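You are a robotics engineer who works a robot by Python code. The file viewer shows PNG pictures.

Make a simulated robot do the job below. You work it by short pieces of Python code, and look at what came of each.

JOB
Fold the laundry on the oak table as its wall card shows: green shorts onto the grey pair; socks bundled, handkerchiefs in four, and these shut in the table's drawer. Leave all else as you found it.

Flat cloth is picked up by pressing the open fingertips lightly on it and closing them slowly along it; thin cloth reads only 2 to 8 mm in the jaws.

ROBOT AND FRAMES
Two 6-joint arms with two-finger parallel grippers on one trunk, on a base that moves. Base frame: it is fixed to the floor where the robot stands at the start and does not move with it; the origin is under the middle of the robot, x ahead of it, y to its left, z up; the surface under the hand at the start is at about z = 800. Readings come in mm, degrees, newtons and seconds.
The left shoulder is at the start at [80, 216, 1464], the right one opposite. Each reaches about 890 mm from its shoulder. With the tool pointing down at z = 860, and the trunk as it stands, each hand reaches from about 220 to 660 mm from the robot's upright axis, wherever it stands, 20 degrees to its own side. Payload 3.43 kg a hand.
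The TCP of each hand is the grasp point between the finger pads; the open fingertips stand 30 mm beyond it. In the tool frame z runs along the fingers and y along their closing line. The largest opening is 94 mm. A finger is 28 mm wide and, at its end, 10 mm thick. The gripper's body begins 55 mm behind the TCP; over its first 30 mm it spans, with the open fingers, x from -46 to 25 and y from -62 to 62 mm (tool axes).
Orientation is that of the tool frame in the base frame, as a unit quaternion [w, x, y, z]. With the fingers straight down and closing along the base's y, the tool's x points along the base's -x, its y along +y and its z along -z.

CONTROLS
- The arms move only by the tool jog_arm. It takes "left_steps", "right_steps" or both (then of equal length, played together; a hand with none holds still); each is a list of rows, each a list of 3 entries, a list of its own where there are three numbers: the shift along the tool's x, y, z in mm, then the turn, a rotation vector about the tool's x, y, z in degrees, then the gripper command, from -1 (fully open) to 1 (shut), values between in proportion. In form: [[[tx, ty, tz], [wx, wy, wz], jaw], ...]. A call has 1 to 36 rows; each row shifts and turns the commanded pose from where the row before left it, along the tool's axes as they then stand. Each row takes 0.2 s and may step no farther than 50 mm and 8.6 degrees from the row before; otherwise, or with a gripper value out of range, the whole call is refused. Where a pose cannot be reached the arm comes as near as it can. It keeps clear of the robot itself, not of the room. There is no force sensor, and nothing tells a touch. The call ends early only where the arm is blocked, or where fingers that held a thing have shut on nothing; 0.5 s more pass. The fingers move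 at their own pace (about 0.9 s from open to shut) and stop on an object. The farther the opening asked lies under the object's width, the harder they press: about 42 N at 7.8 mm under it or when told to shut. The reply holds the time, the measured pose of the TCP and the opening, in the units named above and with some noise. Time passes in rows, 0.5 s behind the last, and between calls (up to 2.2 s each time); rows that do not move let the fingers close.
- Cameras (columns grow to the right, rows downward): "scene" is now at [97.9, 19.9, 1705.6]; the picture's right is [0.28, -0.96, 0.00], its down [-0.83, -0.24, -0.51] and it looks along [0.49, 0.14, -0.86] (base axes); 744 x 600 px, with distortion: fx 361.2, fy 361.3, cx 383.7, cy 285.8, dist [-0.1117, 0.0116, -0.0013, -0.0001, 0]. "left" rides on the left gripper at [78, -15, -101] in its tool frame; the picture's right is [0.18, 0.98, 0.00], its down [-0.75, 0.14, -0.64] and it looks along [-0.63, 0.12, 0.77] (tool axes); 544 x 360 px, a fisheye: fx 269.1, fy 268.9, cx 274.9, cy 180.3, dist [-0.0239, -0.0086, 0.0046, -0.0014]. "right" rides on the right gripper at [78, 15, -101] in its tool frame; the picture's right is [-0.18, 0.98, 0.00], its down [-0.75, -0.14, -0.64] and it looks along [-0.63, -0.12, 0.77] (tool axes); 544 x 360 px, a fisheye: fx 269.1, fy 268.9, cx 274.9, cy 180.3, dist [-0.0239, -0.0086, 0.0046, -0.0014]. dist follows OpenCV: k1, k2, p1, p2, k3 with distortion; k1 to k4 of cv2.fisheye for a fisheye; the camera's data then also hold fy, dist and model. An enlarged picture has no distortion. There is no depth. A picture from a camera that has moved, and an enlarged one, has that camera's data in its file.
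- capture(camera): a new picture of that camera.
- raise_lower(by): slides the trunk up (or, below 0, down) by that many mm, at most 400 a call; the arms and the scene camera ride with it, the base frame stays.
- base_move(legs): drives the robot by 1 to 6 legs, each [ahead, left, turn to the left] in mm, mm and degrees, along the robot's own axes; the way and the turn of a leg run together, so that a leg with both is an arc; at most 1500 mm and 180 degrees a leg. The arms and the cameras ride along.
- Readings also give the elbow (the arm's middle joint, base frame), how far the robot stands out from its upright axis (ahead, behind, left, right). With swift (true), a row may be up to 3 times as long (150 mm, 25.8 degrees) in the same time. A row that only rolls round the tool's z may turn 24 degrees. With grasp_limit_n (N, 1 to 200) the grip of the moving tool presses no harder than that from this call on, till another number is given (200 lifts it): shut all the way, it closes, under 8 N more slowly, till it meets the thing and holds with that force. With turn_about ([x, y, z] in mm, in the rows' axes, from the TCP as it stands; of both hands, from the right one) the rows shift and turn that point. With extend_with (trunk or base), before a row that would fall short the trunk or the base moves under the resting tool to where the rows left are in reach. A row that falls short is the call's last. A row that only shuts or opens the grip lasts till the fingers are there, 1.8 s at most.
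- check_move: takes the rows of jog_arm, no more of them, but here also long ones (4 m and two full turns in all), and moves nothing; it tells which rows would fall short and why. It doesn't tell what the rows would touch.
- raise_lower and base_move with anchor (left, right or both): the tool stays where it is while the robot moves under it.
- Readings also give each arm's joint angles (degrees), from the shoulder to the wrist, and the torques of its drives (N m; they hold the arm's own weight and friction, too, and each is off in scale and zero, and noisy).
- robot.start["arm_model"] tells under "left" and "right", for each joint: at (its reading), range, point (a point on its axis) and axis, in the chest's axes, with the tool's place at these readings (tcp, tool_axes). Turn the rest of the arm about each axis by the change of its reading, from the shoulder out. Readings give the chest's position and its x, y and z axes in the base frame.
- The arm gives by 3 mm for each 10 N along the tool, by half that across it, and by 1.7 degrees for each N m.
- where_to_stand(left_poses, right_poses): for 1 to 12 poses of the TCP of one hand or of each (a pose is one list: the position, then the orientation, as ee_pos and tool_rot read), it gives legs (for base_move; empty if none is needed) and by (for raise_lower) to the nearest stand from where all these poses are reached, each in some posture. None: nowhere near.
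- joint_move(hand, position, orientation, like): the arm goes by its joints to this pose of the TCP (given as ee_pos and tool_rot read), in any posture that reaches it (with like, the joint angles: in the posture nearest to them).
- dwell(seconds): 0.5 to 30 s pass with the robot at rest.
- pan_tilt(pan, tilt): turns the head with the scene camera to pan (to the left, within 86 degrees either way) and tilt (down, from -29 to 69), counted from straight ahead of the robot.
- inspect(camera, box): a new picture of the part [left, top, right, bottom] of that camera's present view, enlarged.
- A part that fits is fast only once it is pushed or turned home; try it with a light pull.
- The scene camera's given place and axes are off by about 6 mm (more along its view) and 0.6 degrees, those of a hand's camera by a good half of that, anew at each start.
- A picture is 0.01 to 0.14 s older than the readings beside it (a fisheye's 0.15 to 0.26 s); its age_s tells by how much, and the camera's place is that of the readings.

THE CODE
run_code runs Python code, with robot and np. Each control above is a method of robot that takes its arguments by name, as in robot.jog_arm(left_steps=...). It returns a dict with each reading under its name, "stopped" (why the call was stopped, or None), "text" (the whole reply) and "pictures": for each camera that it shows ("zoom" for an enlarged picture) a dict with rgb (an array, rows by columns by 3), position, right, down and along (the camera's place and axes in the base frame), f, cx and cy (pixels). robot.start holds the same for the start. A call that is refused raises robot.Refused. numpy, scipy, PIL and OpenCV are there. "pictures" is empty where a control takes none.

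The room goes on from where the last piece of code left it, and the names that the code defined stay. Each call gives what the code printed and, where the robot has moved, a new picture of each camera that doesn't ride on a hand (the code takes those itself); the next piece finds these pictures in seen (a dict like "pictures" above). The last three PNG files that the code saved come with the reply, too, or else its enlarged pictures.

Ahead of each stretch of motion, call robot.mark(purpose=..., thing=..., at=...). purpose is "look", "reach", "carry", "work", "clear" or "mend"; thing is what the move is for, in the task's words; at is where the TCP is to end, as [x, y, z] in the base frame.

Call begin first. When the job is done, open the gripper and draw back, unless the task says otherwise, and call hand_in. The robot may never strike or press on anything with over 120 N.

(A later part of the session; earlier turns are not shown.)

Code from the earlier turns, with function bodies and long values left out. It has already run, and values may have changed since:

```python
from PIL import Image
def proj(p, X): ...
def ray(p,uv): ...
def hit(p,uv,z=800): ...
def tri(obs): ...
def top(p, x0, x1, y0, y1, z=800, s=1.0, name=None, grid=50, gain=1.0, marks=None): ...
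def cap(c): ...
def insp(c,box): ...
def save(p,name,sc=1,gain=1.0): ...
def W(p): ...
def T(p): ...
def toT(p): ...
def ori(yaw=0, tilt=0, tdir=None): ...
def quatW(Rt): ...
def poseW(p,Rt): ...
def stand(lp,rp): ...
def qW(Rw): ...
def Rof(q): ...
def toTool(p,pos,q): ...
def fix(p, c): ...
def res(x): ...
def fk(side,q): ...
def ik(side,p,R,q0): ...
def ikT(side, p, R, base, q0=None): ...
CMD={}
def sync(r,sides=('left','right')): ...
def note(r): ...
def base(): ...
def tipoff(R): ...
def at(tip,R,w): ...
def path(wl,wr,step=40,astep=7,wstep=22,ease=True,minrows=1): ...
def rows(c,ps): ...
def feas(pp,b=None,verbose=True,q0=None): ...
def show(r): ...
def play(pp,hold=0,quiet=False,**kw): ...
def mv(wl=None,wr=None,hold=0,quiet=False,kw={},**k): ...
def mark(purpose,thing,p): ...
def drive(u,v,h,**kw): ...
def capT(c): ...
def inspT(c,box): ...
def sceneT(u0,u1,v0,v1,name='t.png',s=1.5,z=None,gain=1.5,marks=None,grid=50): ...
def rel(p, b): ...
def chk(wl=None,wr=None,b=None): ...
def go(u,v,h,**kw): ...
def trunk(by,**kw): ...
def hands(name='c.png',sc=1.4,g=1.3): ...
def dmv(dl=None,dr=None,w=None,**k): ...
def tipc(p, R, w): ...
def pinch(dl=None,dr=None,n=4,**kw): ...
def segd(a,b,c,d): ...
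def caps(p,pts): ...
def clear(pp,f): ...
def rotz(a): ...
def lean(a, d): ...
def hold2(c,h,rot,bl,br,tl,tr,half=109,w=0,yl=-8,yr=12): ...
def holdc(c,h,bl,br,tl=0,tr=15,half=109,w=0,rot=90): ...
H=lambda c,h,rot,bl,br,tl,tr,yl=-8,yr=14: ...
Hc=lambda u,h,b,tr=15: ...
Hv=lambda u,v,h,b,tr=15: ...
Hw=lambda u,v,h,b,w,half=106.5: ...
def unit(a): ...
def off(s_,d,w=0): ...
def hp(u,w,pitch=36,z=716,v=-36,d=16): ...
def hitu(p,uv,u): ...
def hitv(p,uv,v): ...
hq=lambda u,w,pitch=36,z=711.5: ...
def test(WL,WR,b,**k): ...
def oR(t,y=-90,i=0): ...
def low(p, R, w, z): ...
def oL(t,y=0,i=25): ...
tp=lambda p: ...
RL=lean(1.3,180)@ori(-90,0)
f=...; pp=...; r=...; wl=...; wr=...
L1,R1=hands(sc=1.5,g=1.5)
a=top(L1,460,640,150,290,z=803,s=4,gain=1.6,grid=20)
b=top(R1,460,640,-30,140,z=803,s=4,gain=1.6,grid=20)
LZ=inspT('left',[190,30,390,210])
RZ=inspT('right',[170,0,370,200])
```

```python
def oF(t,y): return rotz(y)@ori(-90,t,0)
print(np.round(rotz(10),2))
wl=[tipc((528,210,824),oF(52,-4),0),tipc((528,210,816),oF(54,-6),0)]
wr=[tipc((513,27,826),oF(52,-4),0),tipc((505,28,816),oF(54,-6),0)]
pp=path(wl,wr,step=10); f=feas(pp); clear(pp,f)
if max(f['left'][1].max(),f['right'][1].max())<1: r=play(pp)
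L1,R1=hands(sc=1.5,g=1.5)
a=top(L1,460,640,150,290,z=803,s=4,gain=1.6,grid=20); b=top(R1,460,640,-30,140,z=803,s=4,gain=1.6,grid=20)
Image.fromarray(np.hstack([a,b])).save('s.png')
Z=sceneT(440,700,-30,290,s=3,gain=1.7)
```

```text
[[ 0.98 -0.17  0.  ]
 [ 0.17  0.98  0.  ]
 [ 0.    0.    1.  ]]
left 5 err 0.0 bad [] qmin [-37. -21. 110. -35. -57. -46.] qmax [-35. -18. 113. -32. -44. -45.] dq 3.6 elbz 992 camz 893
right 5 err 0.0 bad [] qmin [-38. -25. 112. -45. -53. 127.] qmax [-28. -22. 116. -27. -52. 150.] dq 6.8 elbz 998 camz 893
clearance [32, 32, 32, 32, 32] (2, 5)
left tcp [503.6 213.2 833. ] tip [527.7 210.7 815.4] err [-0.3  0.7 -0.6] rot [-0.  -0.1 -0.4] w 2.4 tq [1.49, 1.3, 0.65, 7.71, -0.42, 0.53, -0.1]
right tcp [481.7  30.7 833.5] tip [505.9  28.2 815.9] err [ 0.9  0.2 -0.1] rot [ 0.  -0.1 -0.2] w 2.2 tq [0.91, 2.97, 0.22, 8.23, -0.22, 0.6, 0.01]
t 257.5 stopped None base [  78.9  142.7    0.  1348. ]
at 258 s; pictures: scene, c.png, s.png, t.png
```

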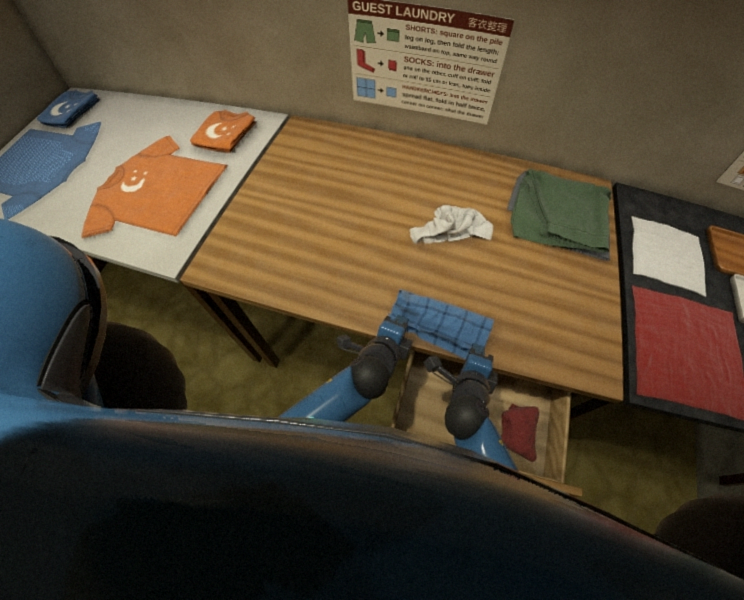

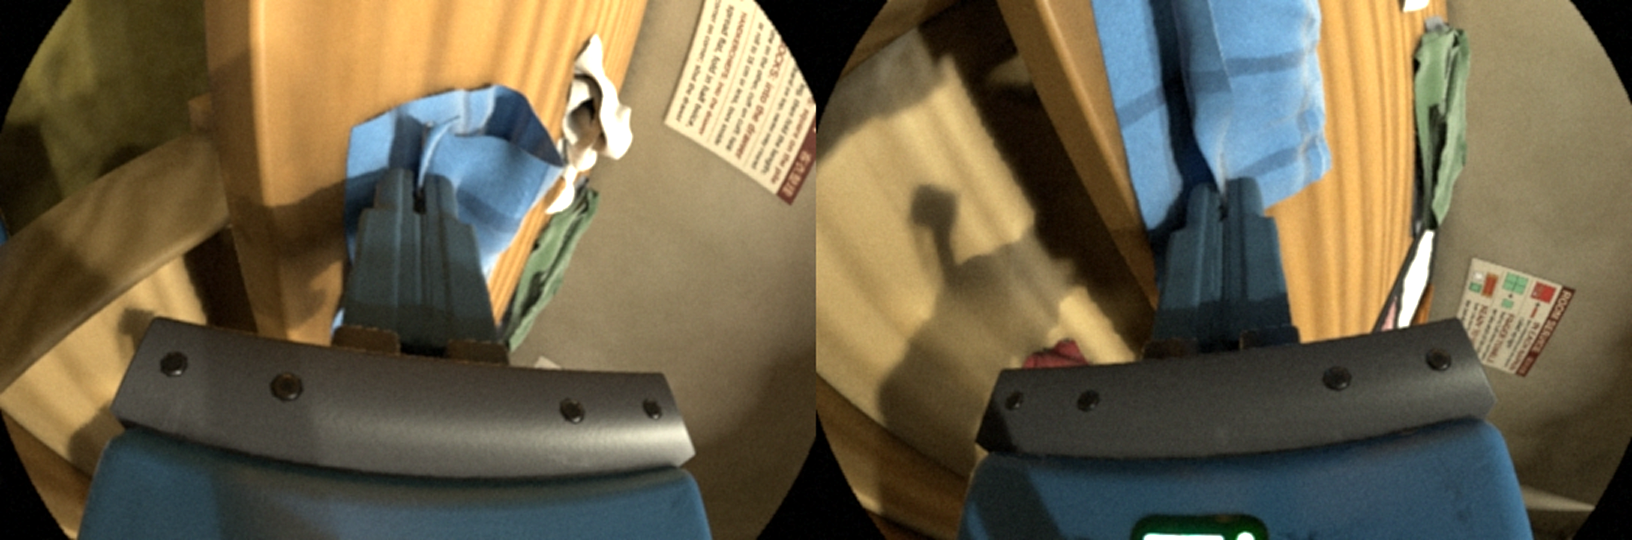

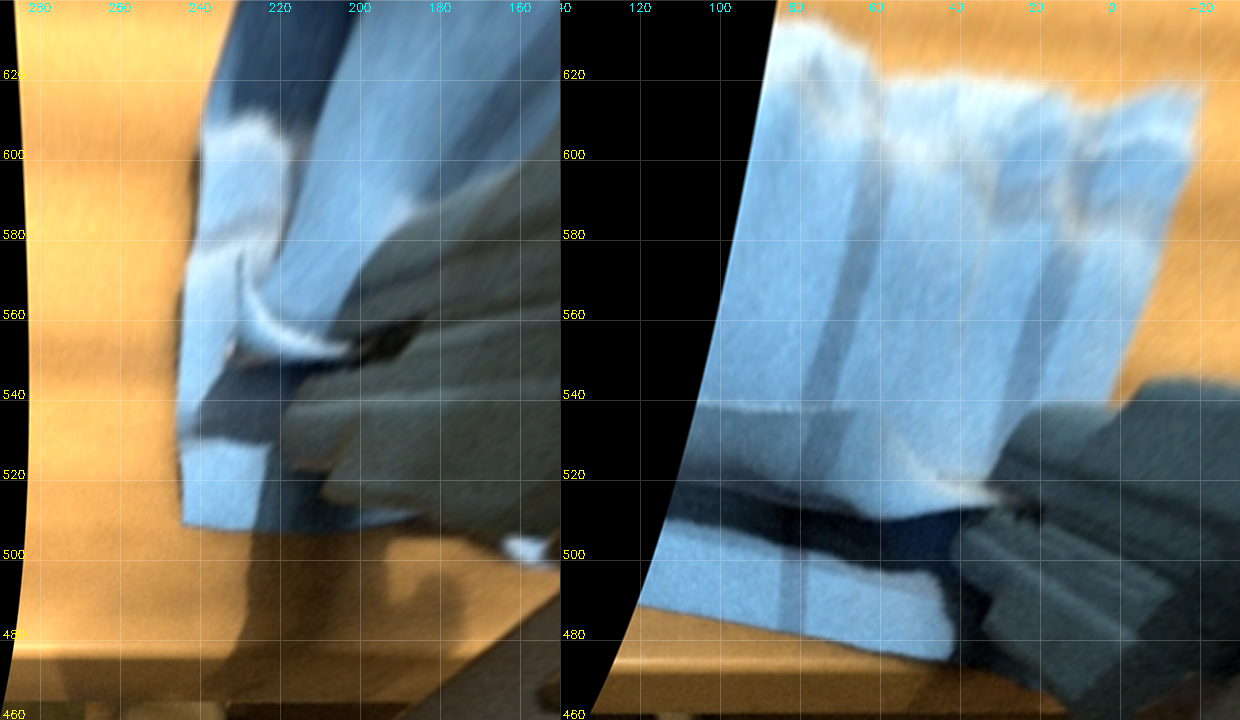

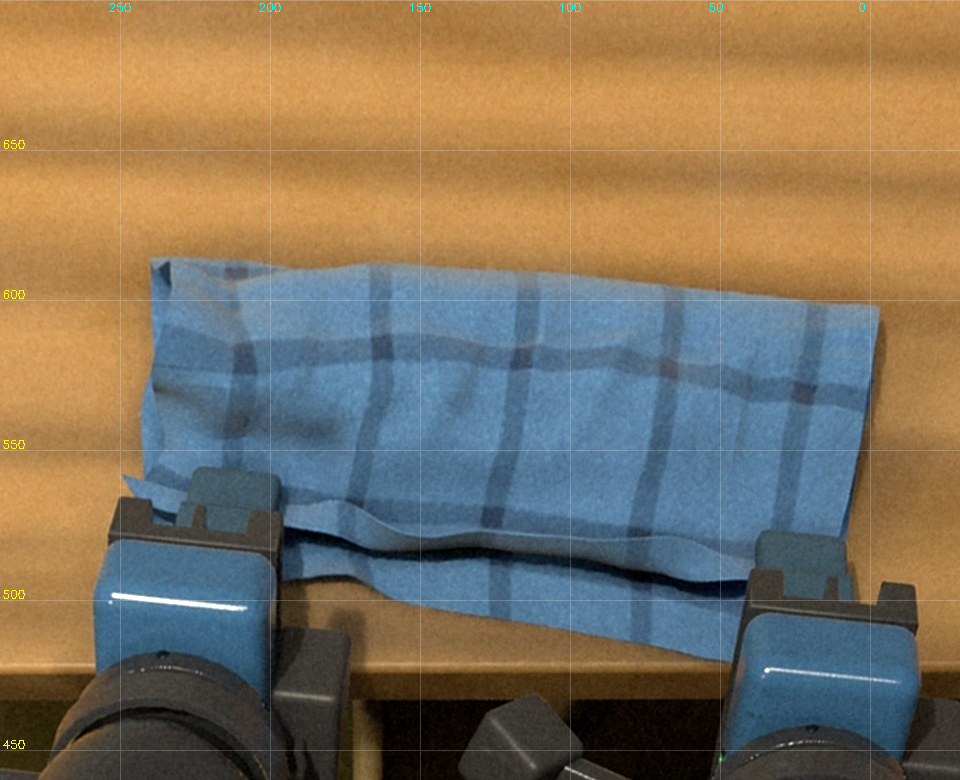

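```python
Rf=oF(54,-8)
def keeplow(p,R,w): # tips' line at p for the lower finger, jaws open by w
    y=R[:,1]*np.sign(R[2,1]); return tipc(np.array(p,float)+y*w/2,R,w)
PL=(528,210,813); PR=(497,30,813)
r=mv([tipc(PL,Rf,0)],[tipc(PR,Rf,0)],step=8,quiet=True)
mark('clear',"blue handkerchief: let go of the first fold",(480,120,840))
r=mv([keeplow(PL,Rf,28)],[keeplow(PR,Rf,28)],wstep=10,ease=False,hold=1)
LZ=inspT('left',[190,30,390,210]); RZ=inspT('right',[170,0,370,200]); save(np.hstack([LZ['rgb'],RZ['rgb']]),'c.png',1.35,1.6)
Z=sceneT(440,700,-30,290,s=3,gain=1.7)
```

```text
left tcp [511.1 212.7 841.8] tip [535.1 209.3 824.2] err [-1.   0.5 -0.2] rot [-0.  -0.  -0.2] w 28.4 tq [2.0, 2.49, 0.73, 7.72, -0.42, 0.79, -0.11]
right tcp [481.4  32.8 841.7] tip [505.5  29.5 824.1] err [ 0.3  0.6 -0.3] rot [ 0.1  0.  -0.2] w 28.1 tq [1.19, 2.88, 0.25, 8.27, -0.43, 0.63, 0.05]
t 260.2 stopped None base [  78.6  142.5    0.  1348. ]
at 260 s; pictures: scene, c.png, t.png
```

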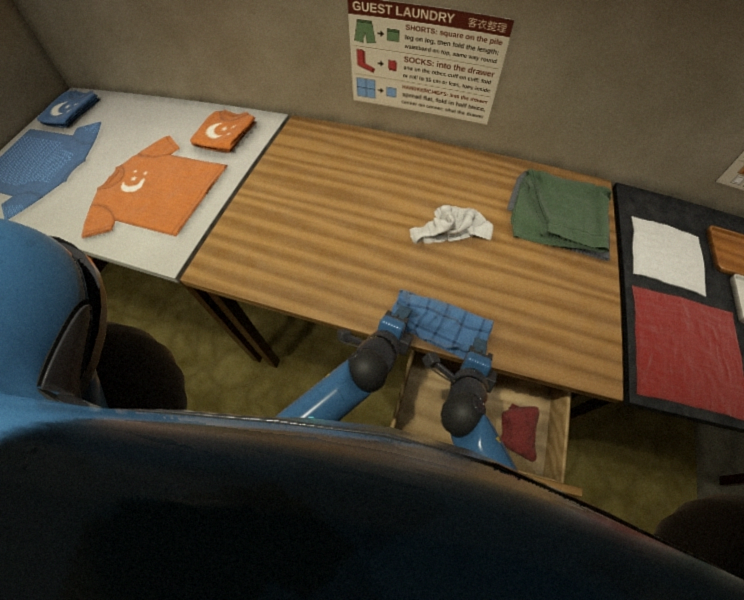

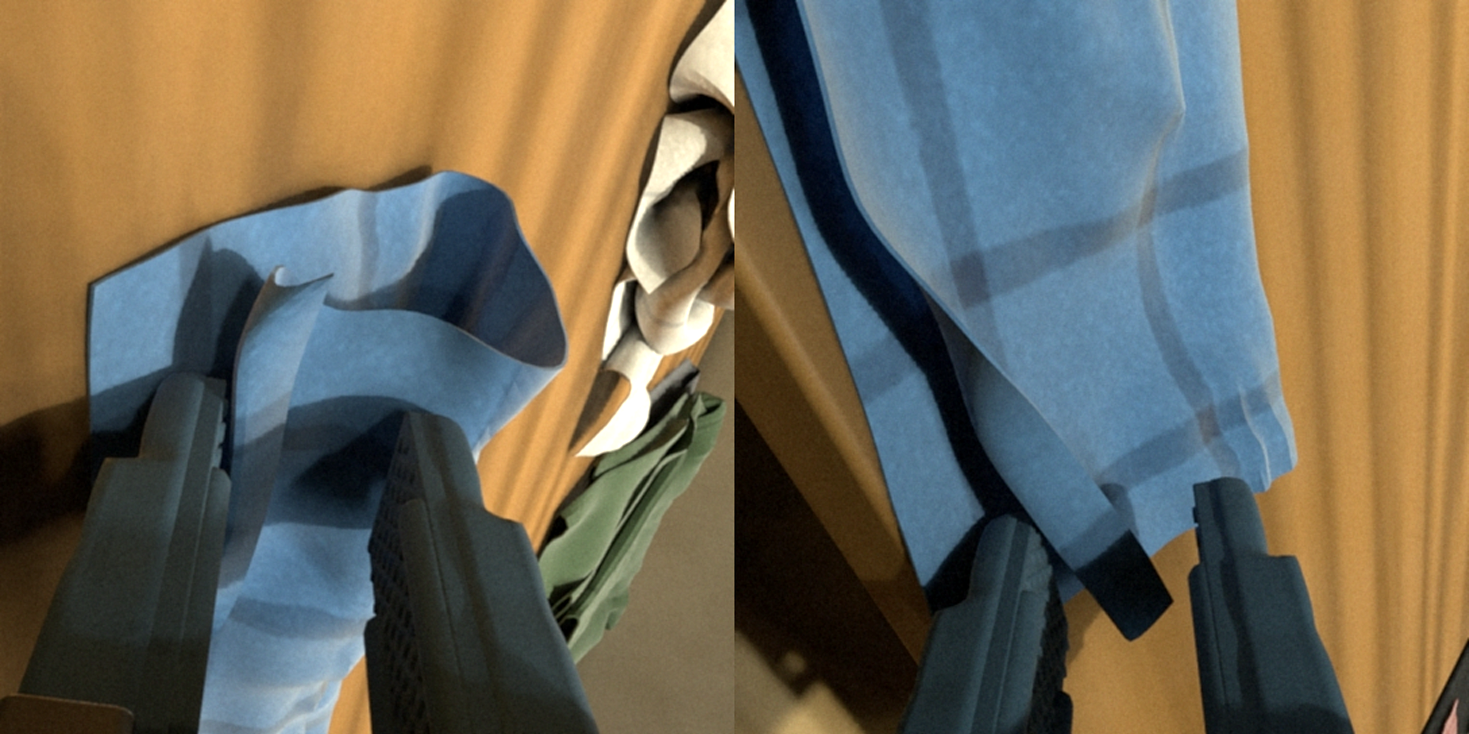

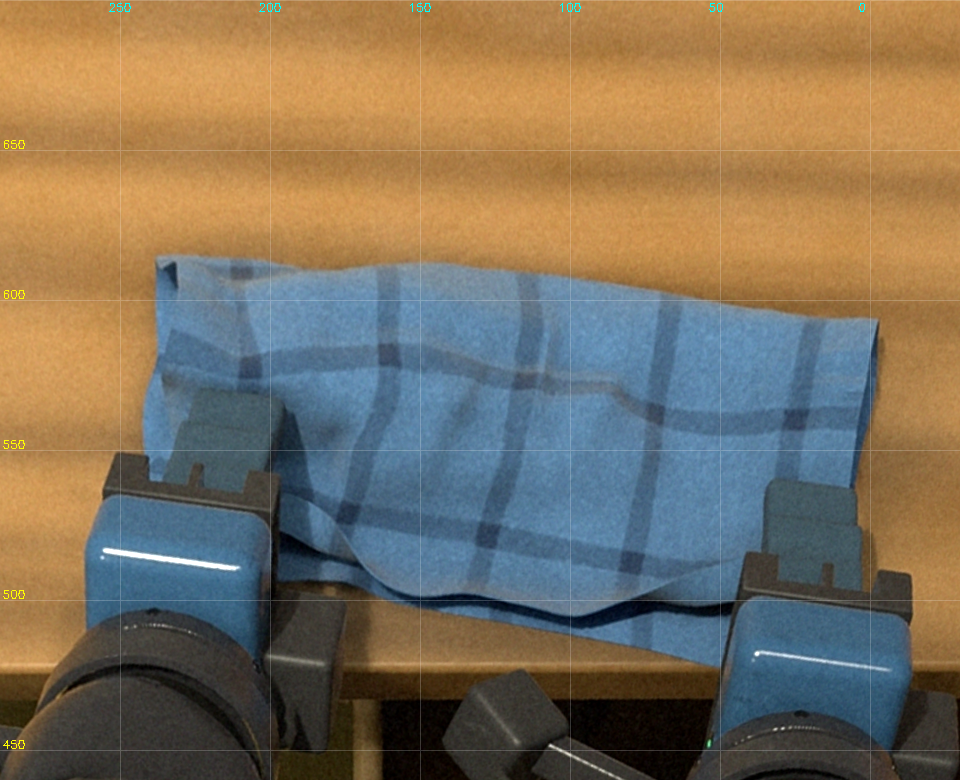

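```python
def two(near,far,v,yaw):
    # hand pose from the inner tip edges of the near and far finger, each (u,z)
    n=np.array(near,float); f_=np.array(far,float); d=f_-n; w=np.linalg.norm(d); t=np.degrees(np.arctan2(d[1],d[0])); c=(n+f_)/2
    return tipc((c[0],v,c[1]),oF(t,yaw),w)
def stroke(u0,v0,yaw):
    k=np.tan(np.radians(yaw))
    S=[((u0-14,813),(u0+17,832)),((u0-26,809),(u0+15,815)),((u0-30,806.5),(u0+12,806)),((u0-50,806),(u0-8,805.5)),((u0-72,805),(u0-30,804.5))]
    return [two(n,f_,v0+k*((n[0]+f_[0])/2-u0),yaw) for n,f_ in S]
wl=stroke(528,214,-8); wr=stroke(497,29,-8)
pp=path(wl,wr,step=[12,12,10,9,9]); f=feas(pp); clear(pp,f)
print(np.round(f['right'][0][-4:]))
```

```text
left 14 err 0.0 bad [] qmin [ -32.  -20.  100.  -25. -107.  -76.] qmax [-22.   6. 115.   0. -48. -57.] dq 9.2 elbz 984 camz 908
right 14 err 0.0 bad [] qmin [ -37.  -23.  107.  -40. -107.  115.] qmax [-17.  -1. 119.   0. -59. 147.] dq 9.1 elbz 984 camz 908
clearance [32, 34, 36, 36, 36, 36, 36, 36, 36, 36, 36, 36, 36, 36] (2, 5)
[[ -19.   -4.  110.    0. -107.  117.]
 [ -19.   -5.  112.    0. -107.  118.]
 [ -20.   -6.  113.    0. -107.  118.]
 [ -21.   -7.  113.    0. -107.  119.]]
at 260 s; pictures: none, as the robot has not moved
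```

```python
mark('work',"blue handkerchief: smooth the edge",(460,120,835))
r=play(pp)
LZ=inspT('left',[230,30,430,210]); RZ=inspT('right',[200,0,400,200]); save(np.hstack([LZ['rgb'],RZ['rgb']]),'c.png',1.35,1.6)
Z=sceneT(440,700,-30,290,s=3,gain=1.7)
```

```text
left tcp [477.3 221.9 834.8] tip [476.9 221.9 804.8] err [-0.1  0.8  0.1] rot [-0.   0.1 -0.3] w 42.4 tq [1.69, 6.07, 0.4, 7.34, 0.08, -0.12, -0.16]
right tcp [446.4  36.6 834.9] tip [446.   36.7 804.9] err [0.  0.5 0.2] rot [-0.1  0.2 -0.3] w 41.3 tq [1.37, 9.04, 0.59, 7.26, 0.38, 0.19, 0.04]
t 263.4 stopped None base [  78.9  142.5    0.  1348. ]
at 263 s; pictures: scene, c.png, t.png
```

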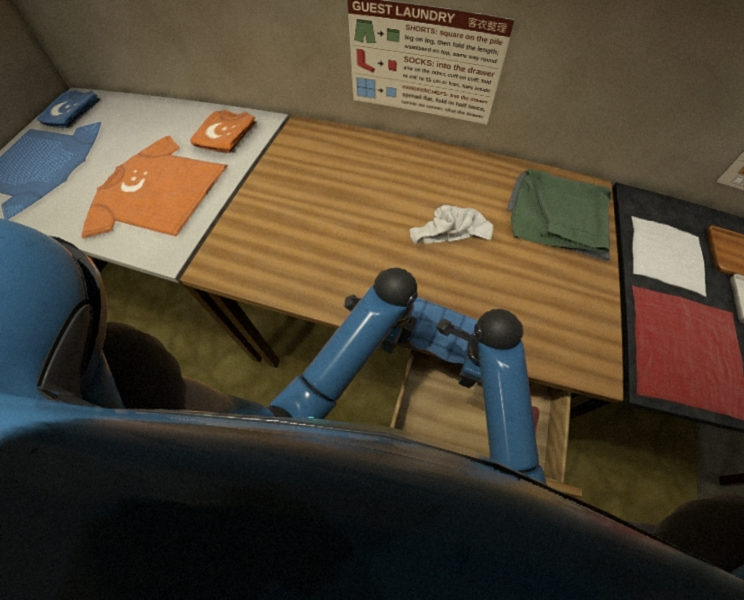

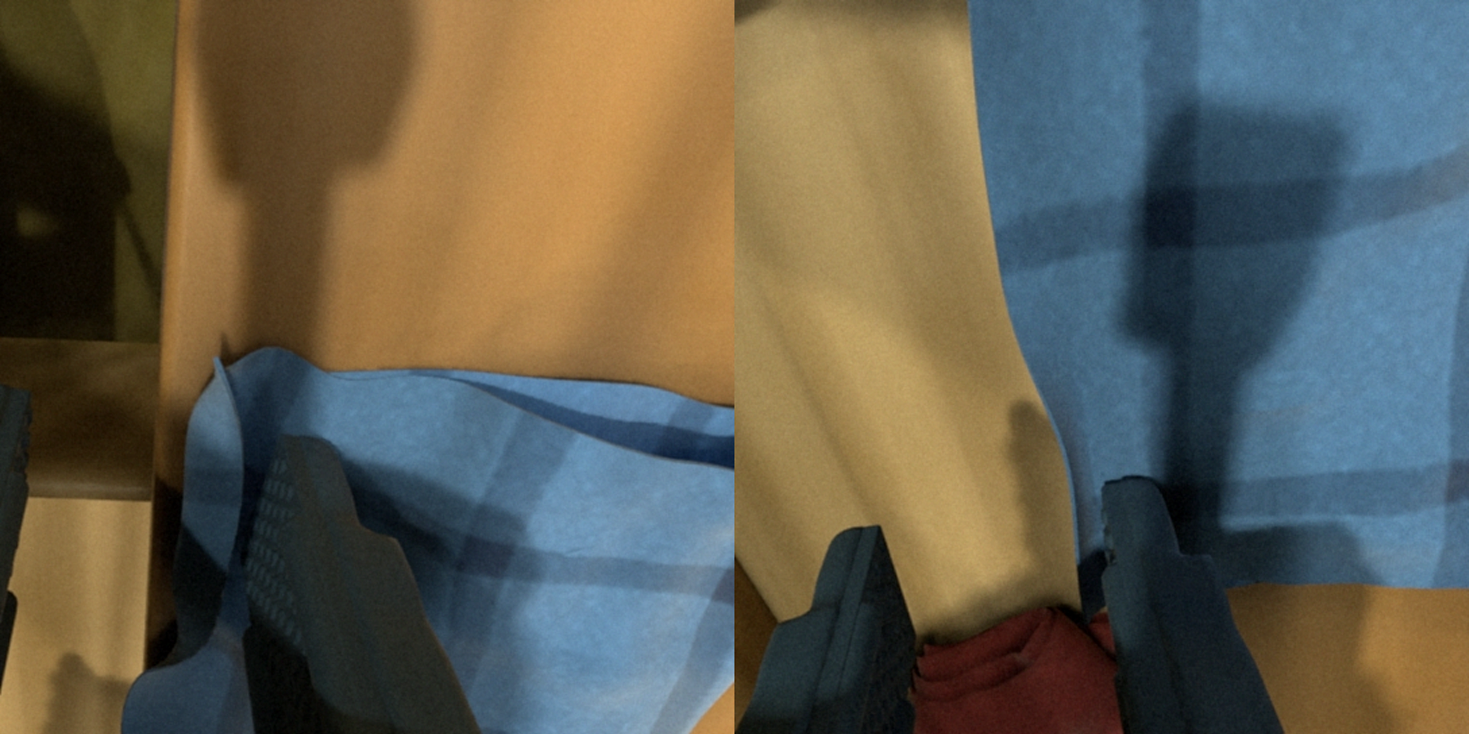

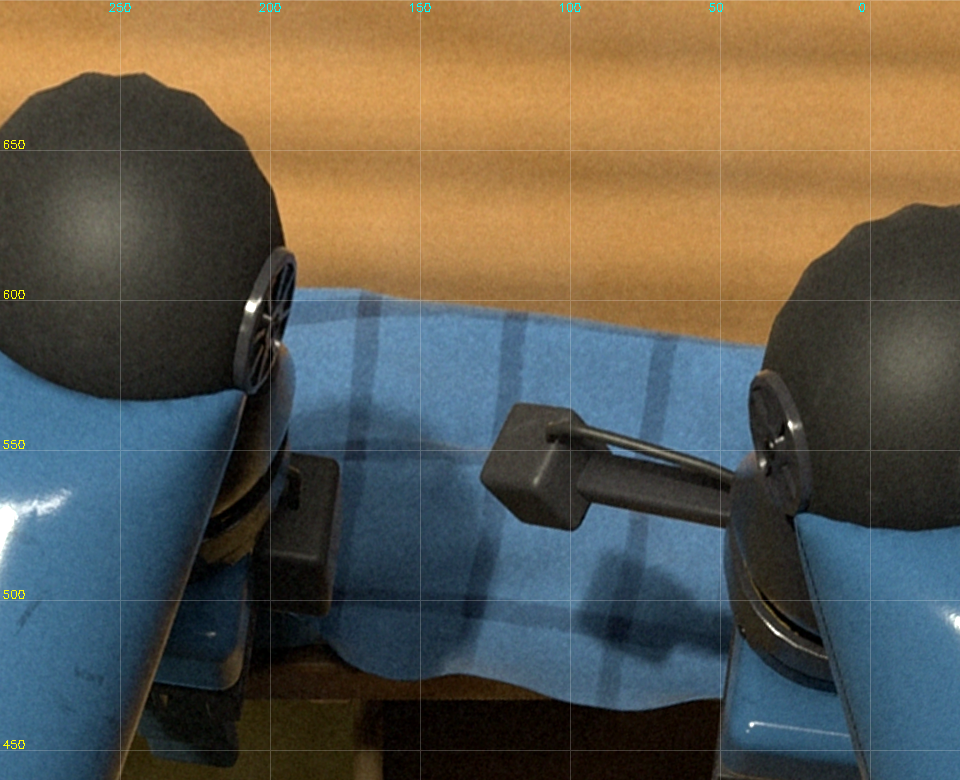

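```python
L1,R1=hands(sc=1.5,g=1.6)
a=top(L1,440,640,130,290,z=804,s=4,gain=1.7,grid=20); b=top(R1,440,640,-30,130,z=804,s=4,gain=1.7,grid=20)
Image.fromarray(np.hstack([a,b])).save('t.png')
LZ=inspT('left',[250,70,470,220]); save(LZ,'l.png',1.7,1.8)
```

```text
at 263 s; pictures: c.png, t.png, l.png
```

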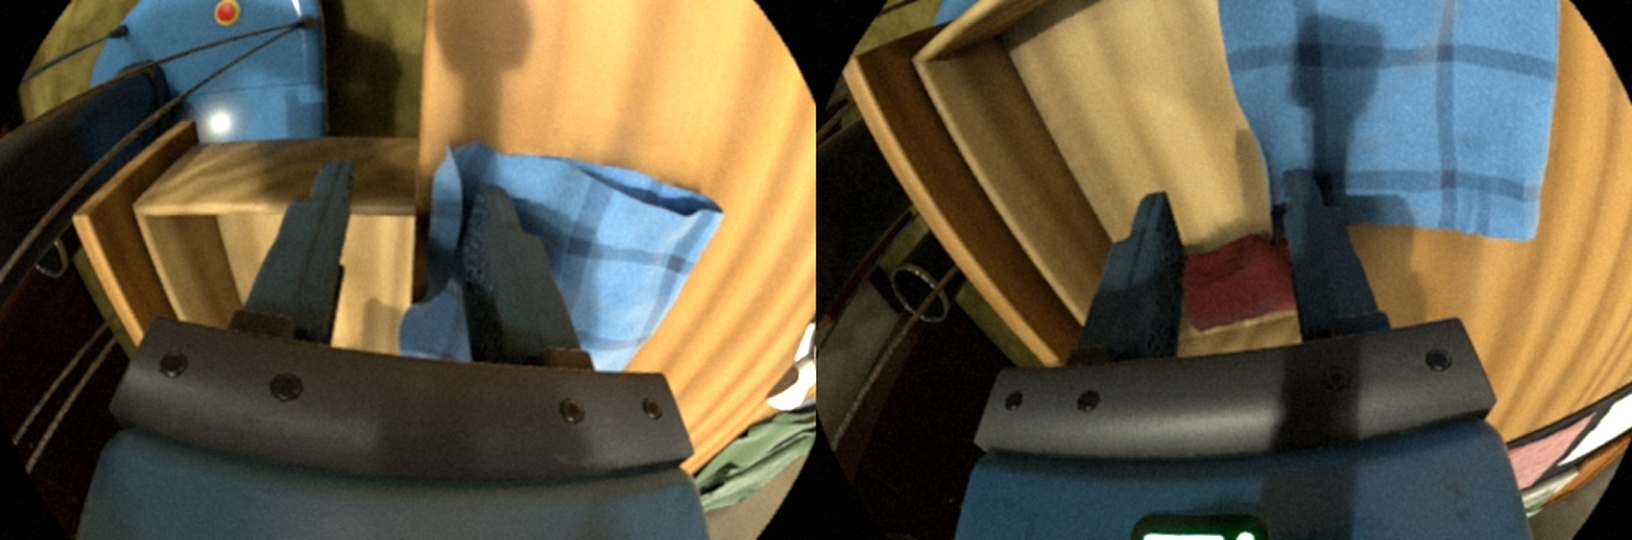

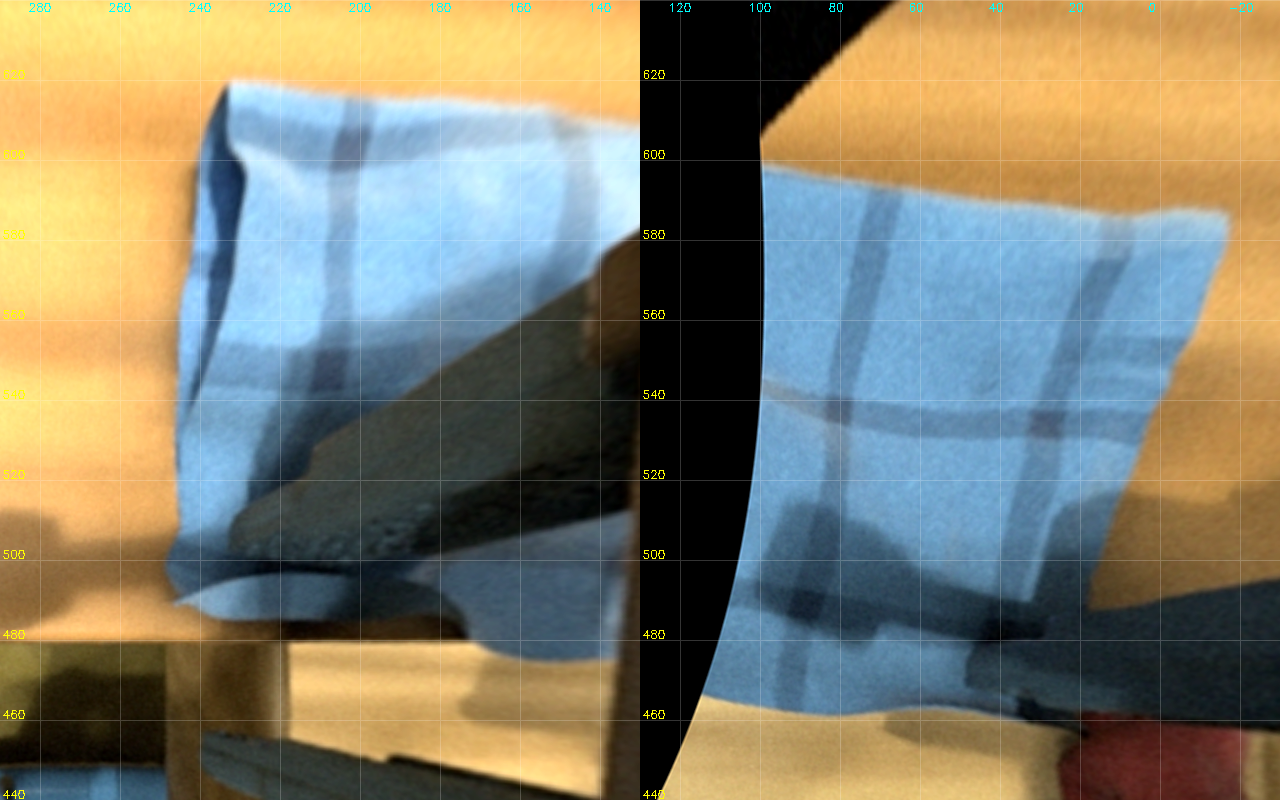

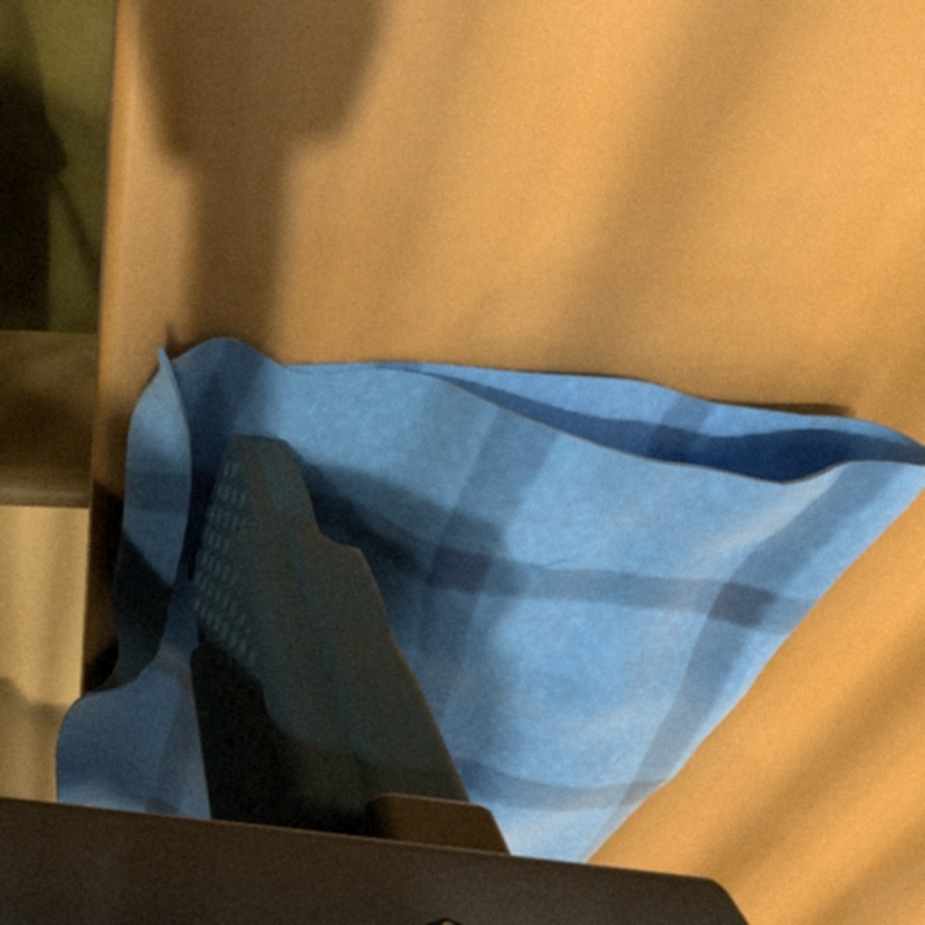

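```python
mark('mend',"blue handkerchief: set the left corner back",(505,216,835))
Rv=oF(0,-8)
pp=path([tipc((496.5,219.5,803.8),Rv,0)],[tipc((449,36,845),oF(8,-8),41)],wstep=11,step=14,ease=False)
r=play(pp,hold=1)
LZ=inspT('left',[210,50,430,220]); save(LZ,'l.png',1.6,1.8)
R1=capT('right'); top(R1,440,640,-30,130,z=804,s=4,gain=1.7,grid=20,name='t.png');
```

```text
left tcp [496.4 220.3 834.5] tip [496.4 220.3 804.5] err [-0.1  0.8  0.7] rot [-0.1  0.2 -0.3] w 1.9 tq [1.64, 7.4, 0.25, 6.06, -0.07, 0.01, -0.16]
right tcp [445.   36.5 875.2] tip [449.1  36.  845.5] err [ 0.1 -0.   0.5] rot [ 0.2  0.2 -0.1] w 41.3 tq [1.44, 7.87, 0.49, 7.35, 0.31, 0.28, 0.01]
t 264.8 stopped None base [  78.6  142.5    0.  1348. ]
at 265 s; pictures: scene, l.png, t.png
```

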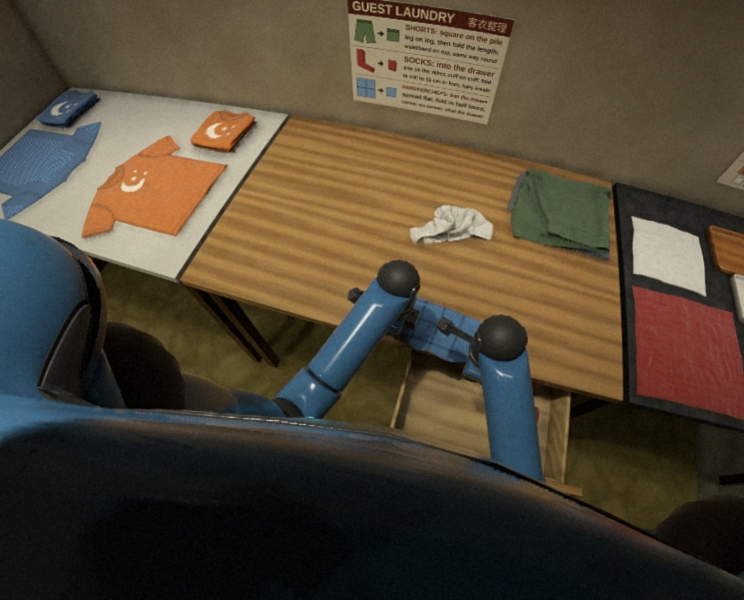

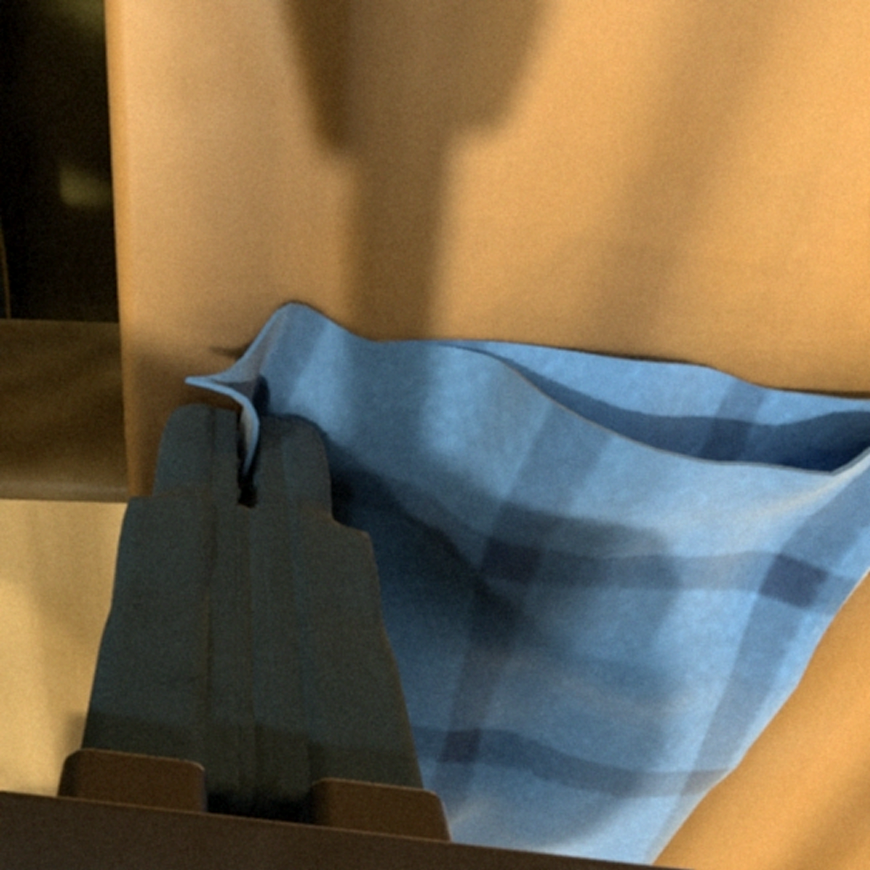

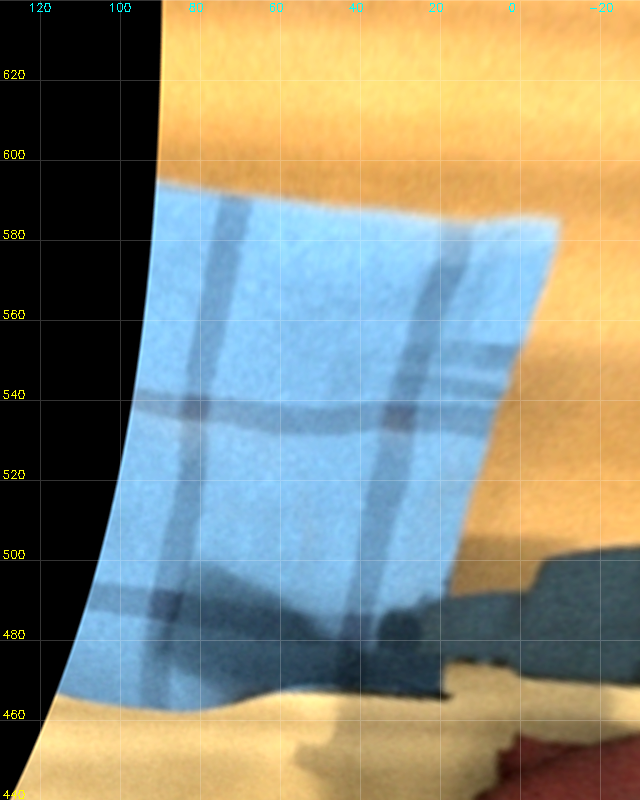

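```python
wl=[tipc((505,219,820),oF(18,-8),0),tipc((522,217,821),oF(45,-8),0),tipc((528,216,814),oF(58,-8),0)]
pp=path(wl,None,step=12); pp2={'left':pp['left'],'right':[CMD['right']]*len(pp['left'])}; f=feas(pp2); clear(pp2,f)
r=play(pp)
LZ=inspT('left',[190,30,390,210]); save(LZ,'l.png',1.5,1.7)
Z=sceneT(440,700,-30,290,s=3,gain=1.7)
```

```text
left 10 err 0.0 bad [] qmin [ -34.  -23.  106.  -38. -104.  -76.] qmax [-23.   0. 117.  -1. -37. -44.] dq 9.0 elbz 984 camz 883
right 10 err 0.0 bad [] qmin [ -24.  -10.  123.   -4. -107.  120.] qmax [ -24.  -10.  123.   -4. -107.  120.] dq 0.0 elbz 985 camz 975
clearance [42, 39, 38, 38, 41, 46, 52, 56, 60, 63] (2, 5)
left tcp [502.3 220.4 829.4] tip [527.5 216.9 813.5] err [-0.5  0.9 -0.5] rot [ 0.1  0.2 -0.2] w 1.9 tq [1.67, 0.93, 0.54, 8.65, -0.42, 0.62, -0.12]
right tcp [445.3  36.8 874.8] tip [449.4  36.2 845.1] err [0.4 0.2 0.1] rot [ 0.2  0.2 -0.1] w 41.3 tq [1.3, 7.31, 0.13, 7.53, 0.24, 0.33, 0.05]
t 267.1 stopped None base [  78.7  142.8    0.  1348. ]
at 267 s; pictures: scene, l.png, t.png
```

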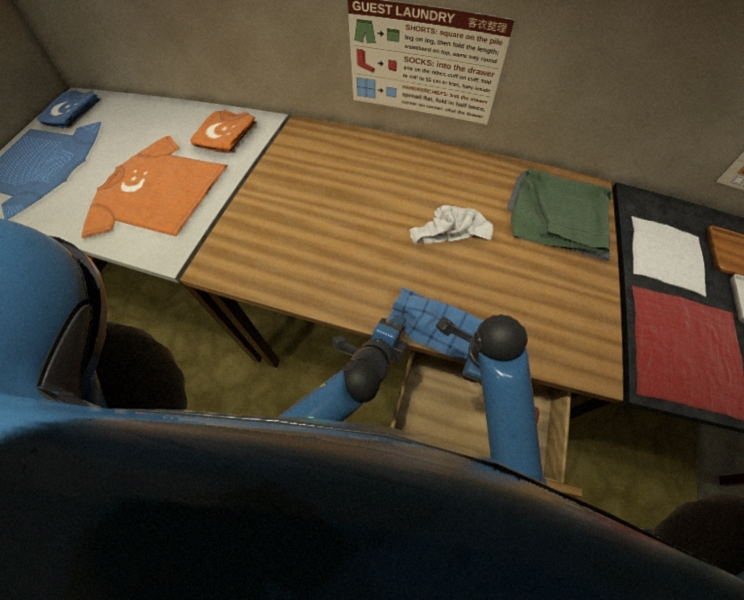

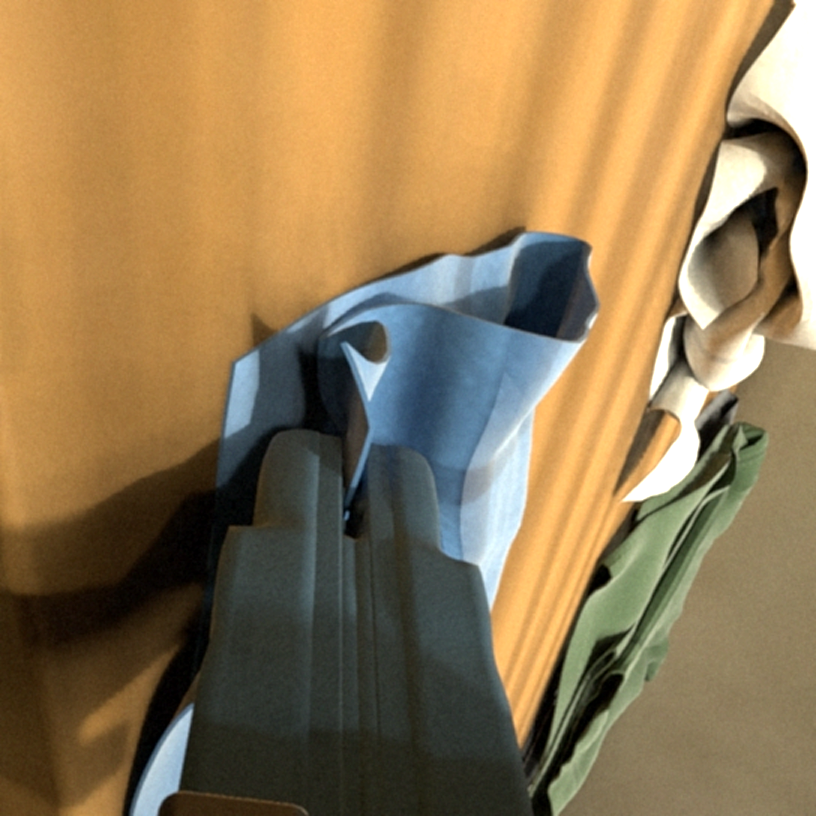

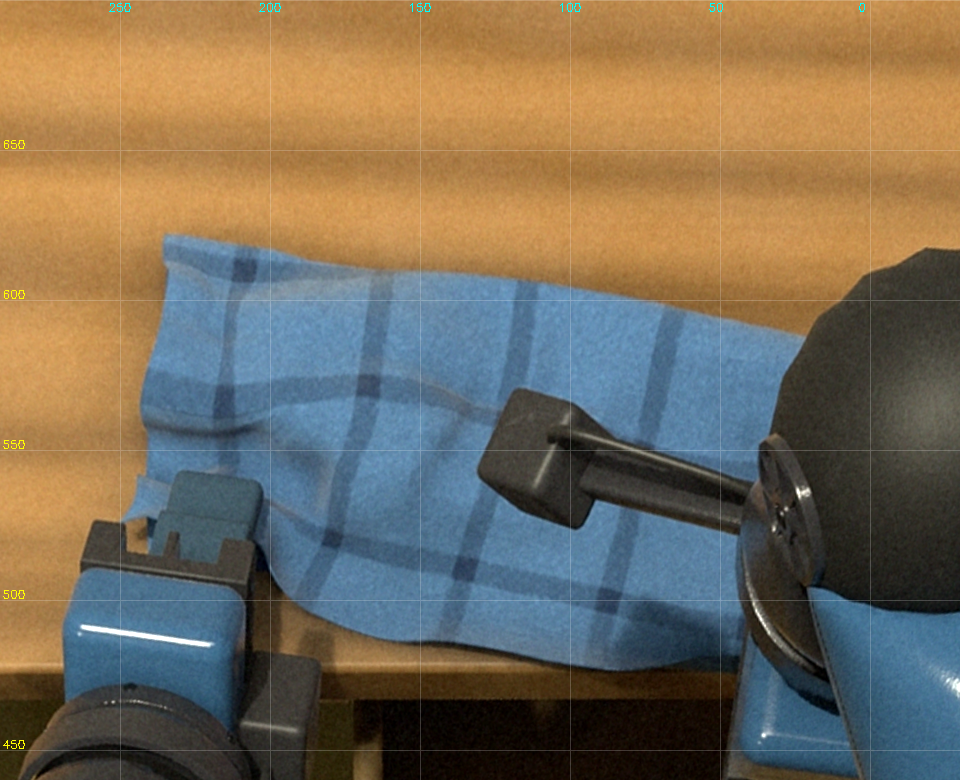

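```python
print(np.round(hit(LZ,np.array([[235,362]])/1.5,802),1))
Rs=oF(-4,-8)
wr=[tipc((560,110,855),oF(4,-8),8),tipc((578,195,838),Rs,0),tipc((580,209,812),Rs,0),tipc((596,208,806.5),Rs,0),tipc((618,205,804.5),oF(0,-8),0)]
pp=path(None,wr,step=[40,32,16,10,10]); pp2={'right':pp['right'],'left':[CMD['left']]*len(pp['right'])}; f=feas(pp2); clear(pp2,f)
```

```text
[[516.7 244.6 802. ]]
right 13 err 0.0 bad [] qmin [ -32.   -5.   63.   -4. -109.  120.] qmax [-23.  31. 120.   3. -94. 131.] dq 8.6 elbz 984 camz 936
left 13 err 0.0 bad [] qmin [-34. -23. 108. -38. -37. -44.] qmax [-34. -23. 108. -38. -37. -44.] dq 0.0 elbz 1000 camz 883
clearance [57, 56, 65, 62, 43, 29, 24, 18, 18, 27, 36, 43, 46] (3, 3)
at 267 s; pictures: none, as the robot has not moved
```

```python
for a_ in wr: a_[2]=5
L0=CMD['left']; Lm=tipc((535,215.5,814),oF(58,-8),0)
wl=[L0,L0,L0,tipc((532,216,814),oF(58,-8),0),Lm]
pp=path(wl,wr,step=[40,32,16,10,10]); f=feas(pp); clear(pp,f)
mark('work',"blue handkerchief: smooth the crease",(618,205,835))
r=play(pp)
LZ=inspT('left',[190,30,390,210]); save(LZ,'l.png',1.5,1.7)
```

```text
left 13 err 0.0 bad [] qmin [-34. -23. 108. -38. -37. -45.] qmax [-33. -22. 108. -37. -36. -44.] dq 0.7 elbz 998 camz 883
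right 13 err 0.0 bad [] qmin [ -32.   -5.   63.   -4. -109.  120.] qmax [-23.  31. 120.   3. -94. 131.] dq 8.6 elbz 984 camz 936
clearance [57, 56, 65, 62, 43, 29, 24, 18, 17, 24, 31, 36, 39] (3, 3)
left tcp [509.9 220.  829.4] tip [535.1 216.4 813.5] err [ 0.1  0.9 -0.5] rot [ 0.1  0.3 -0.3] w 1.9 tq [1.62, 1.1, 0.58, 7.61, -0.39, 0.61, -0.13]
right tcp [619.3 205.  834.5] tip [619.3 205.  804.5] err [1.3 0.  0. ] rot [ 0.2 -0.  -0.3] w 5.4 tq [1.06, 19.8, 0.48, 8.0, 0.39, 0.23, 0.03]
t 270.4 stopped None base [  78.8  142.6    0.  1348. ]
at 270 s; pictures: scene, l.png
```

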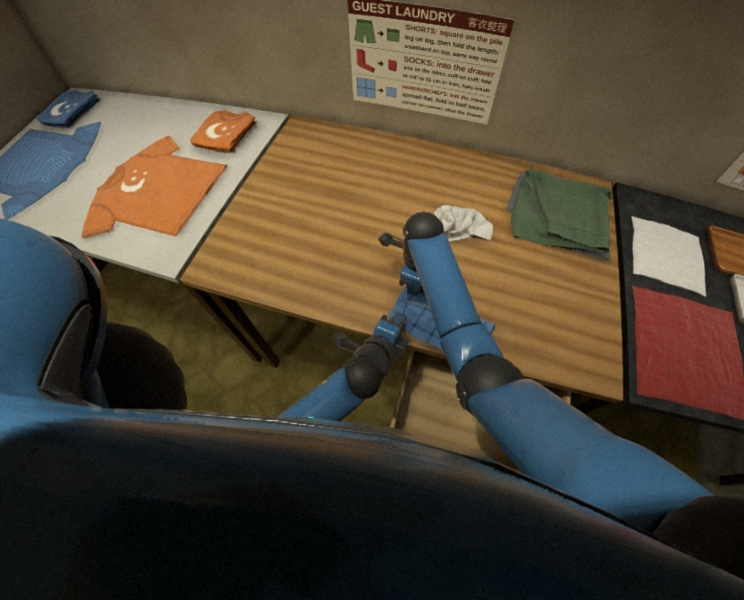

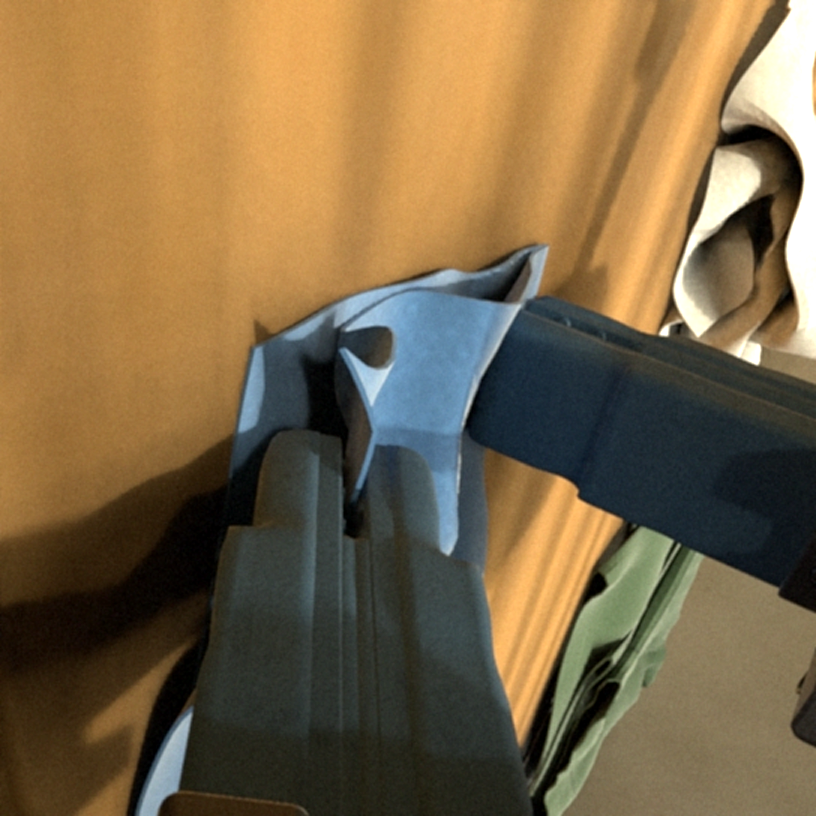

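```python
print(np.round(hit(LZ,np.array([[252,348],[228,500],[345,297],[545,246]])/1.5,802),1))
RZ=inspT('right',[60,30,380,240]); save(RZ,'r.png',1.8,1.7)
Z=sceneT(460,680,110,290,s=4,gain=1.7,grid=20)
```

```text
[[527.6 245.  802. ]
 [522.9 222.4 802. ]
 [550.8 244.5 802. ]
 [635.1 228.3 802. ]]
at 270 s; pictures: r.png, t.png
```

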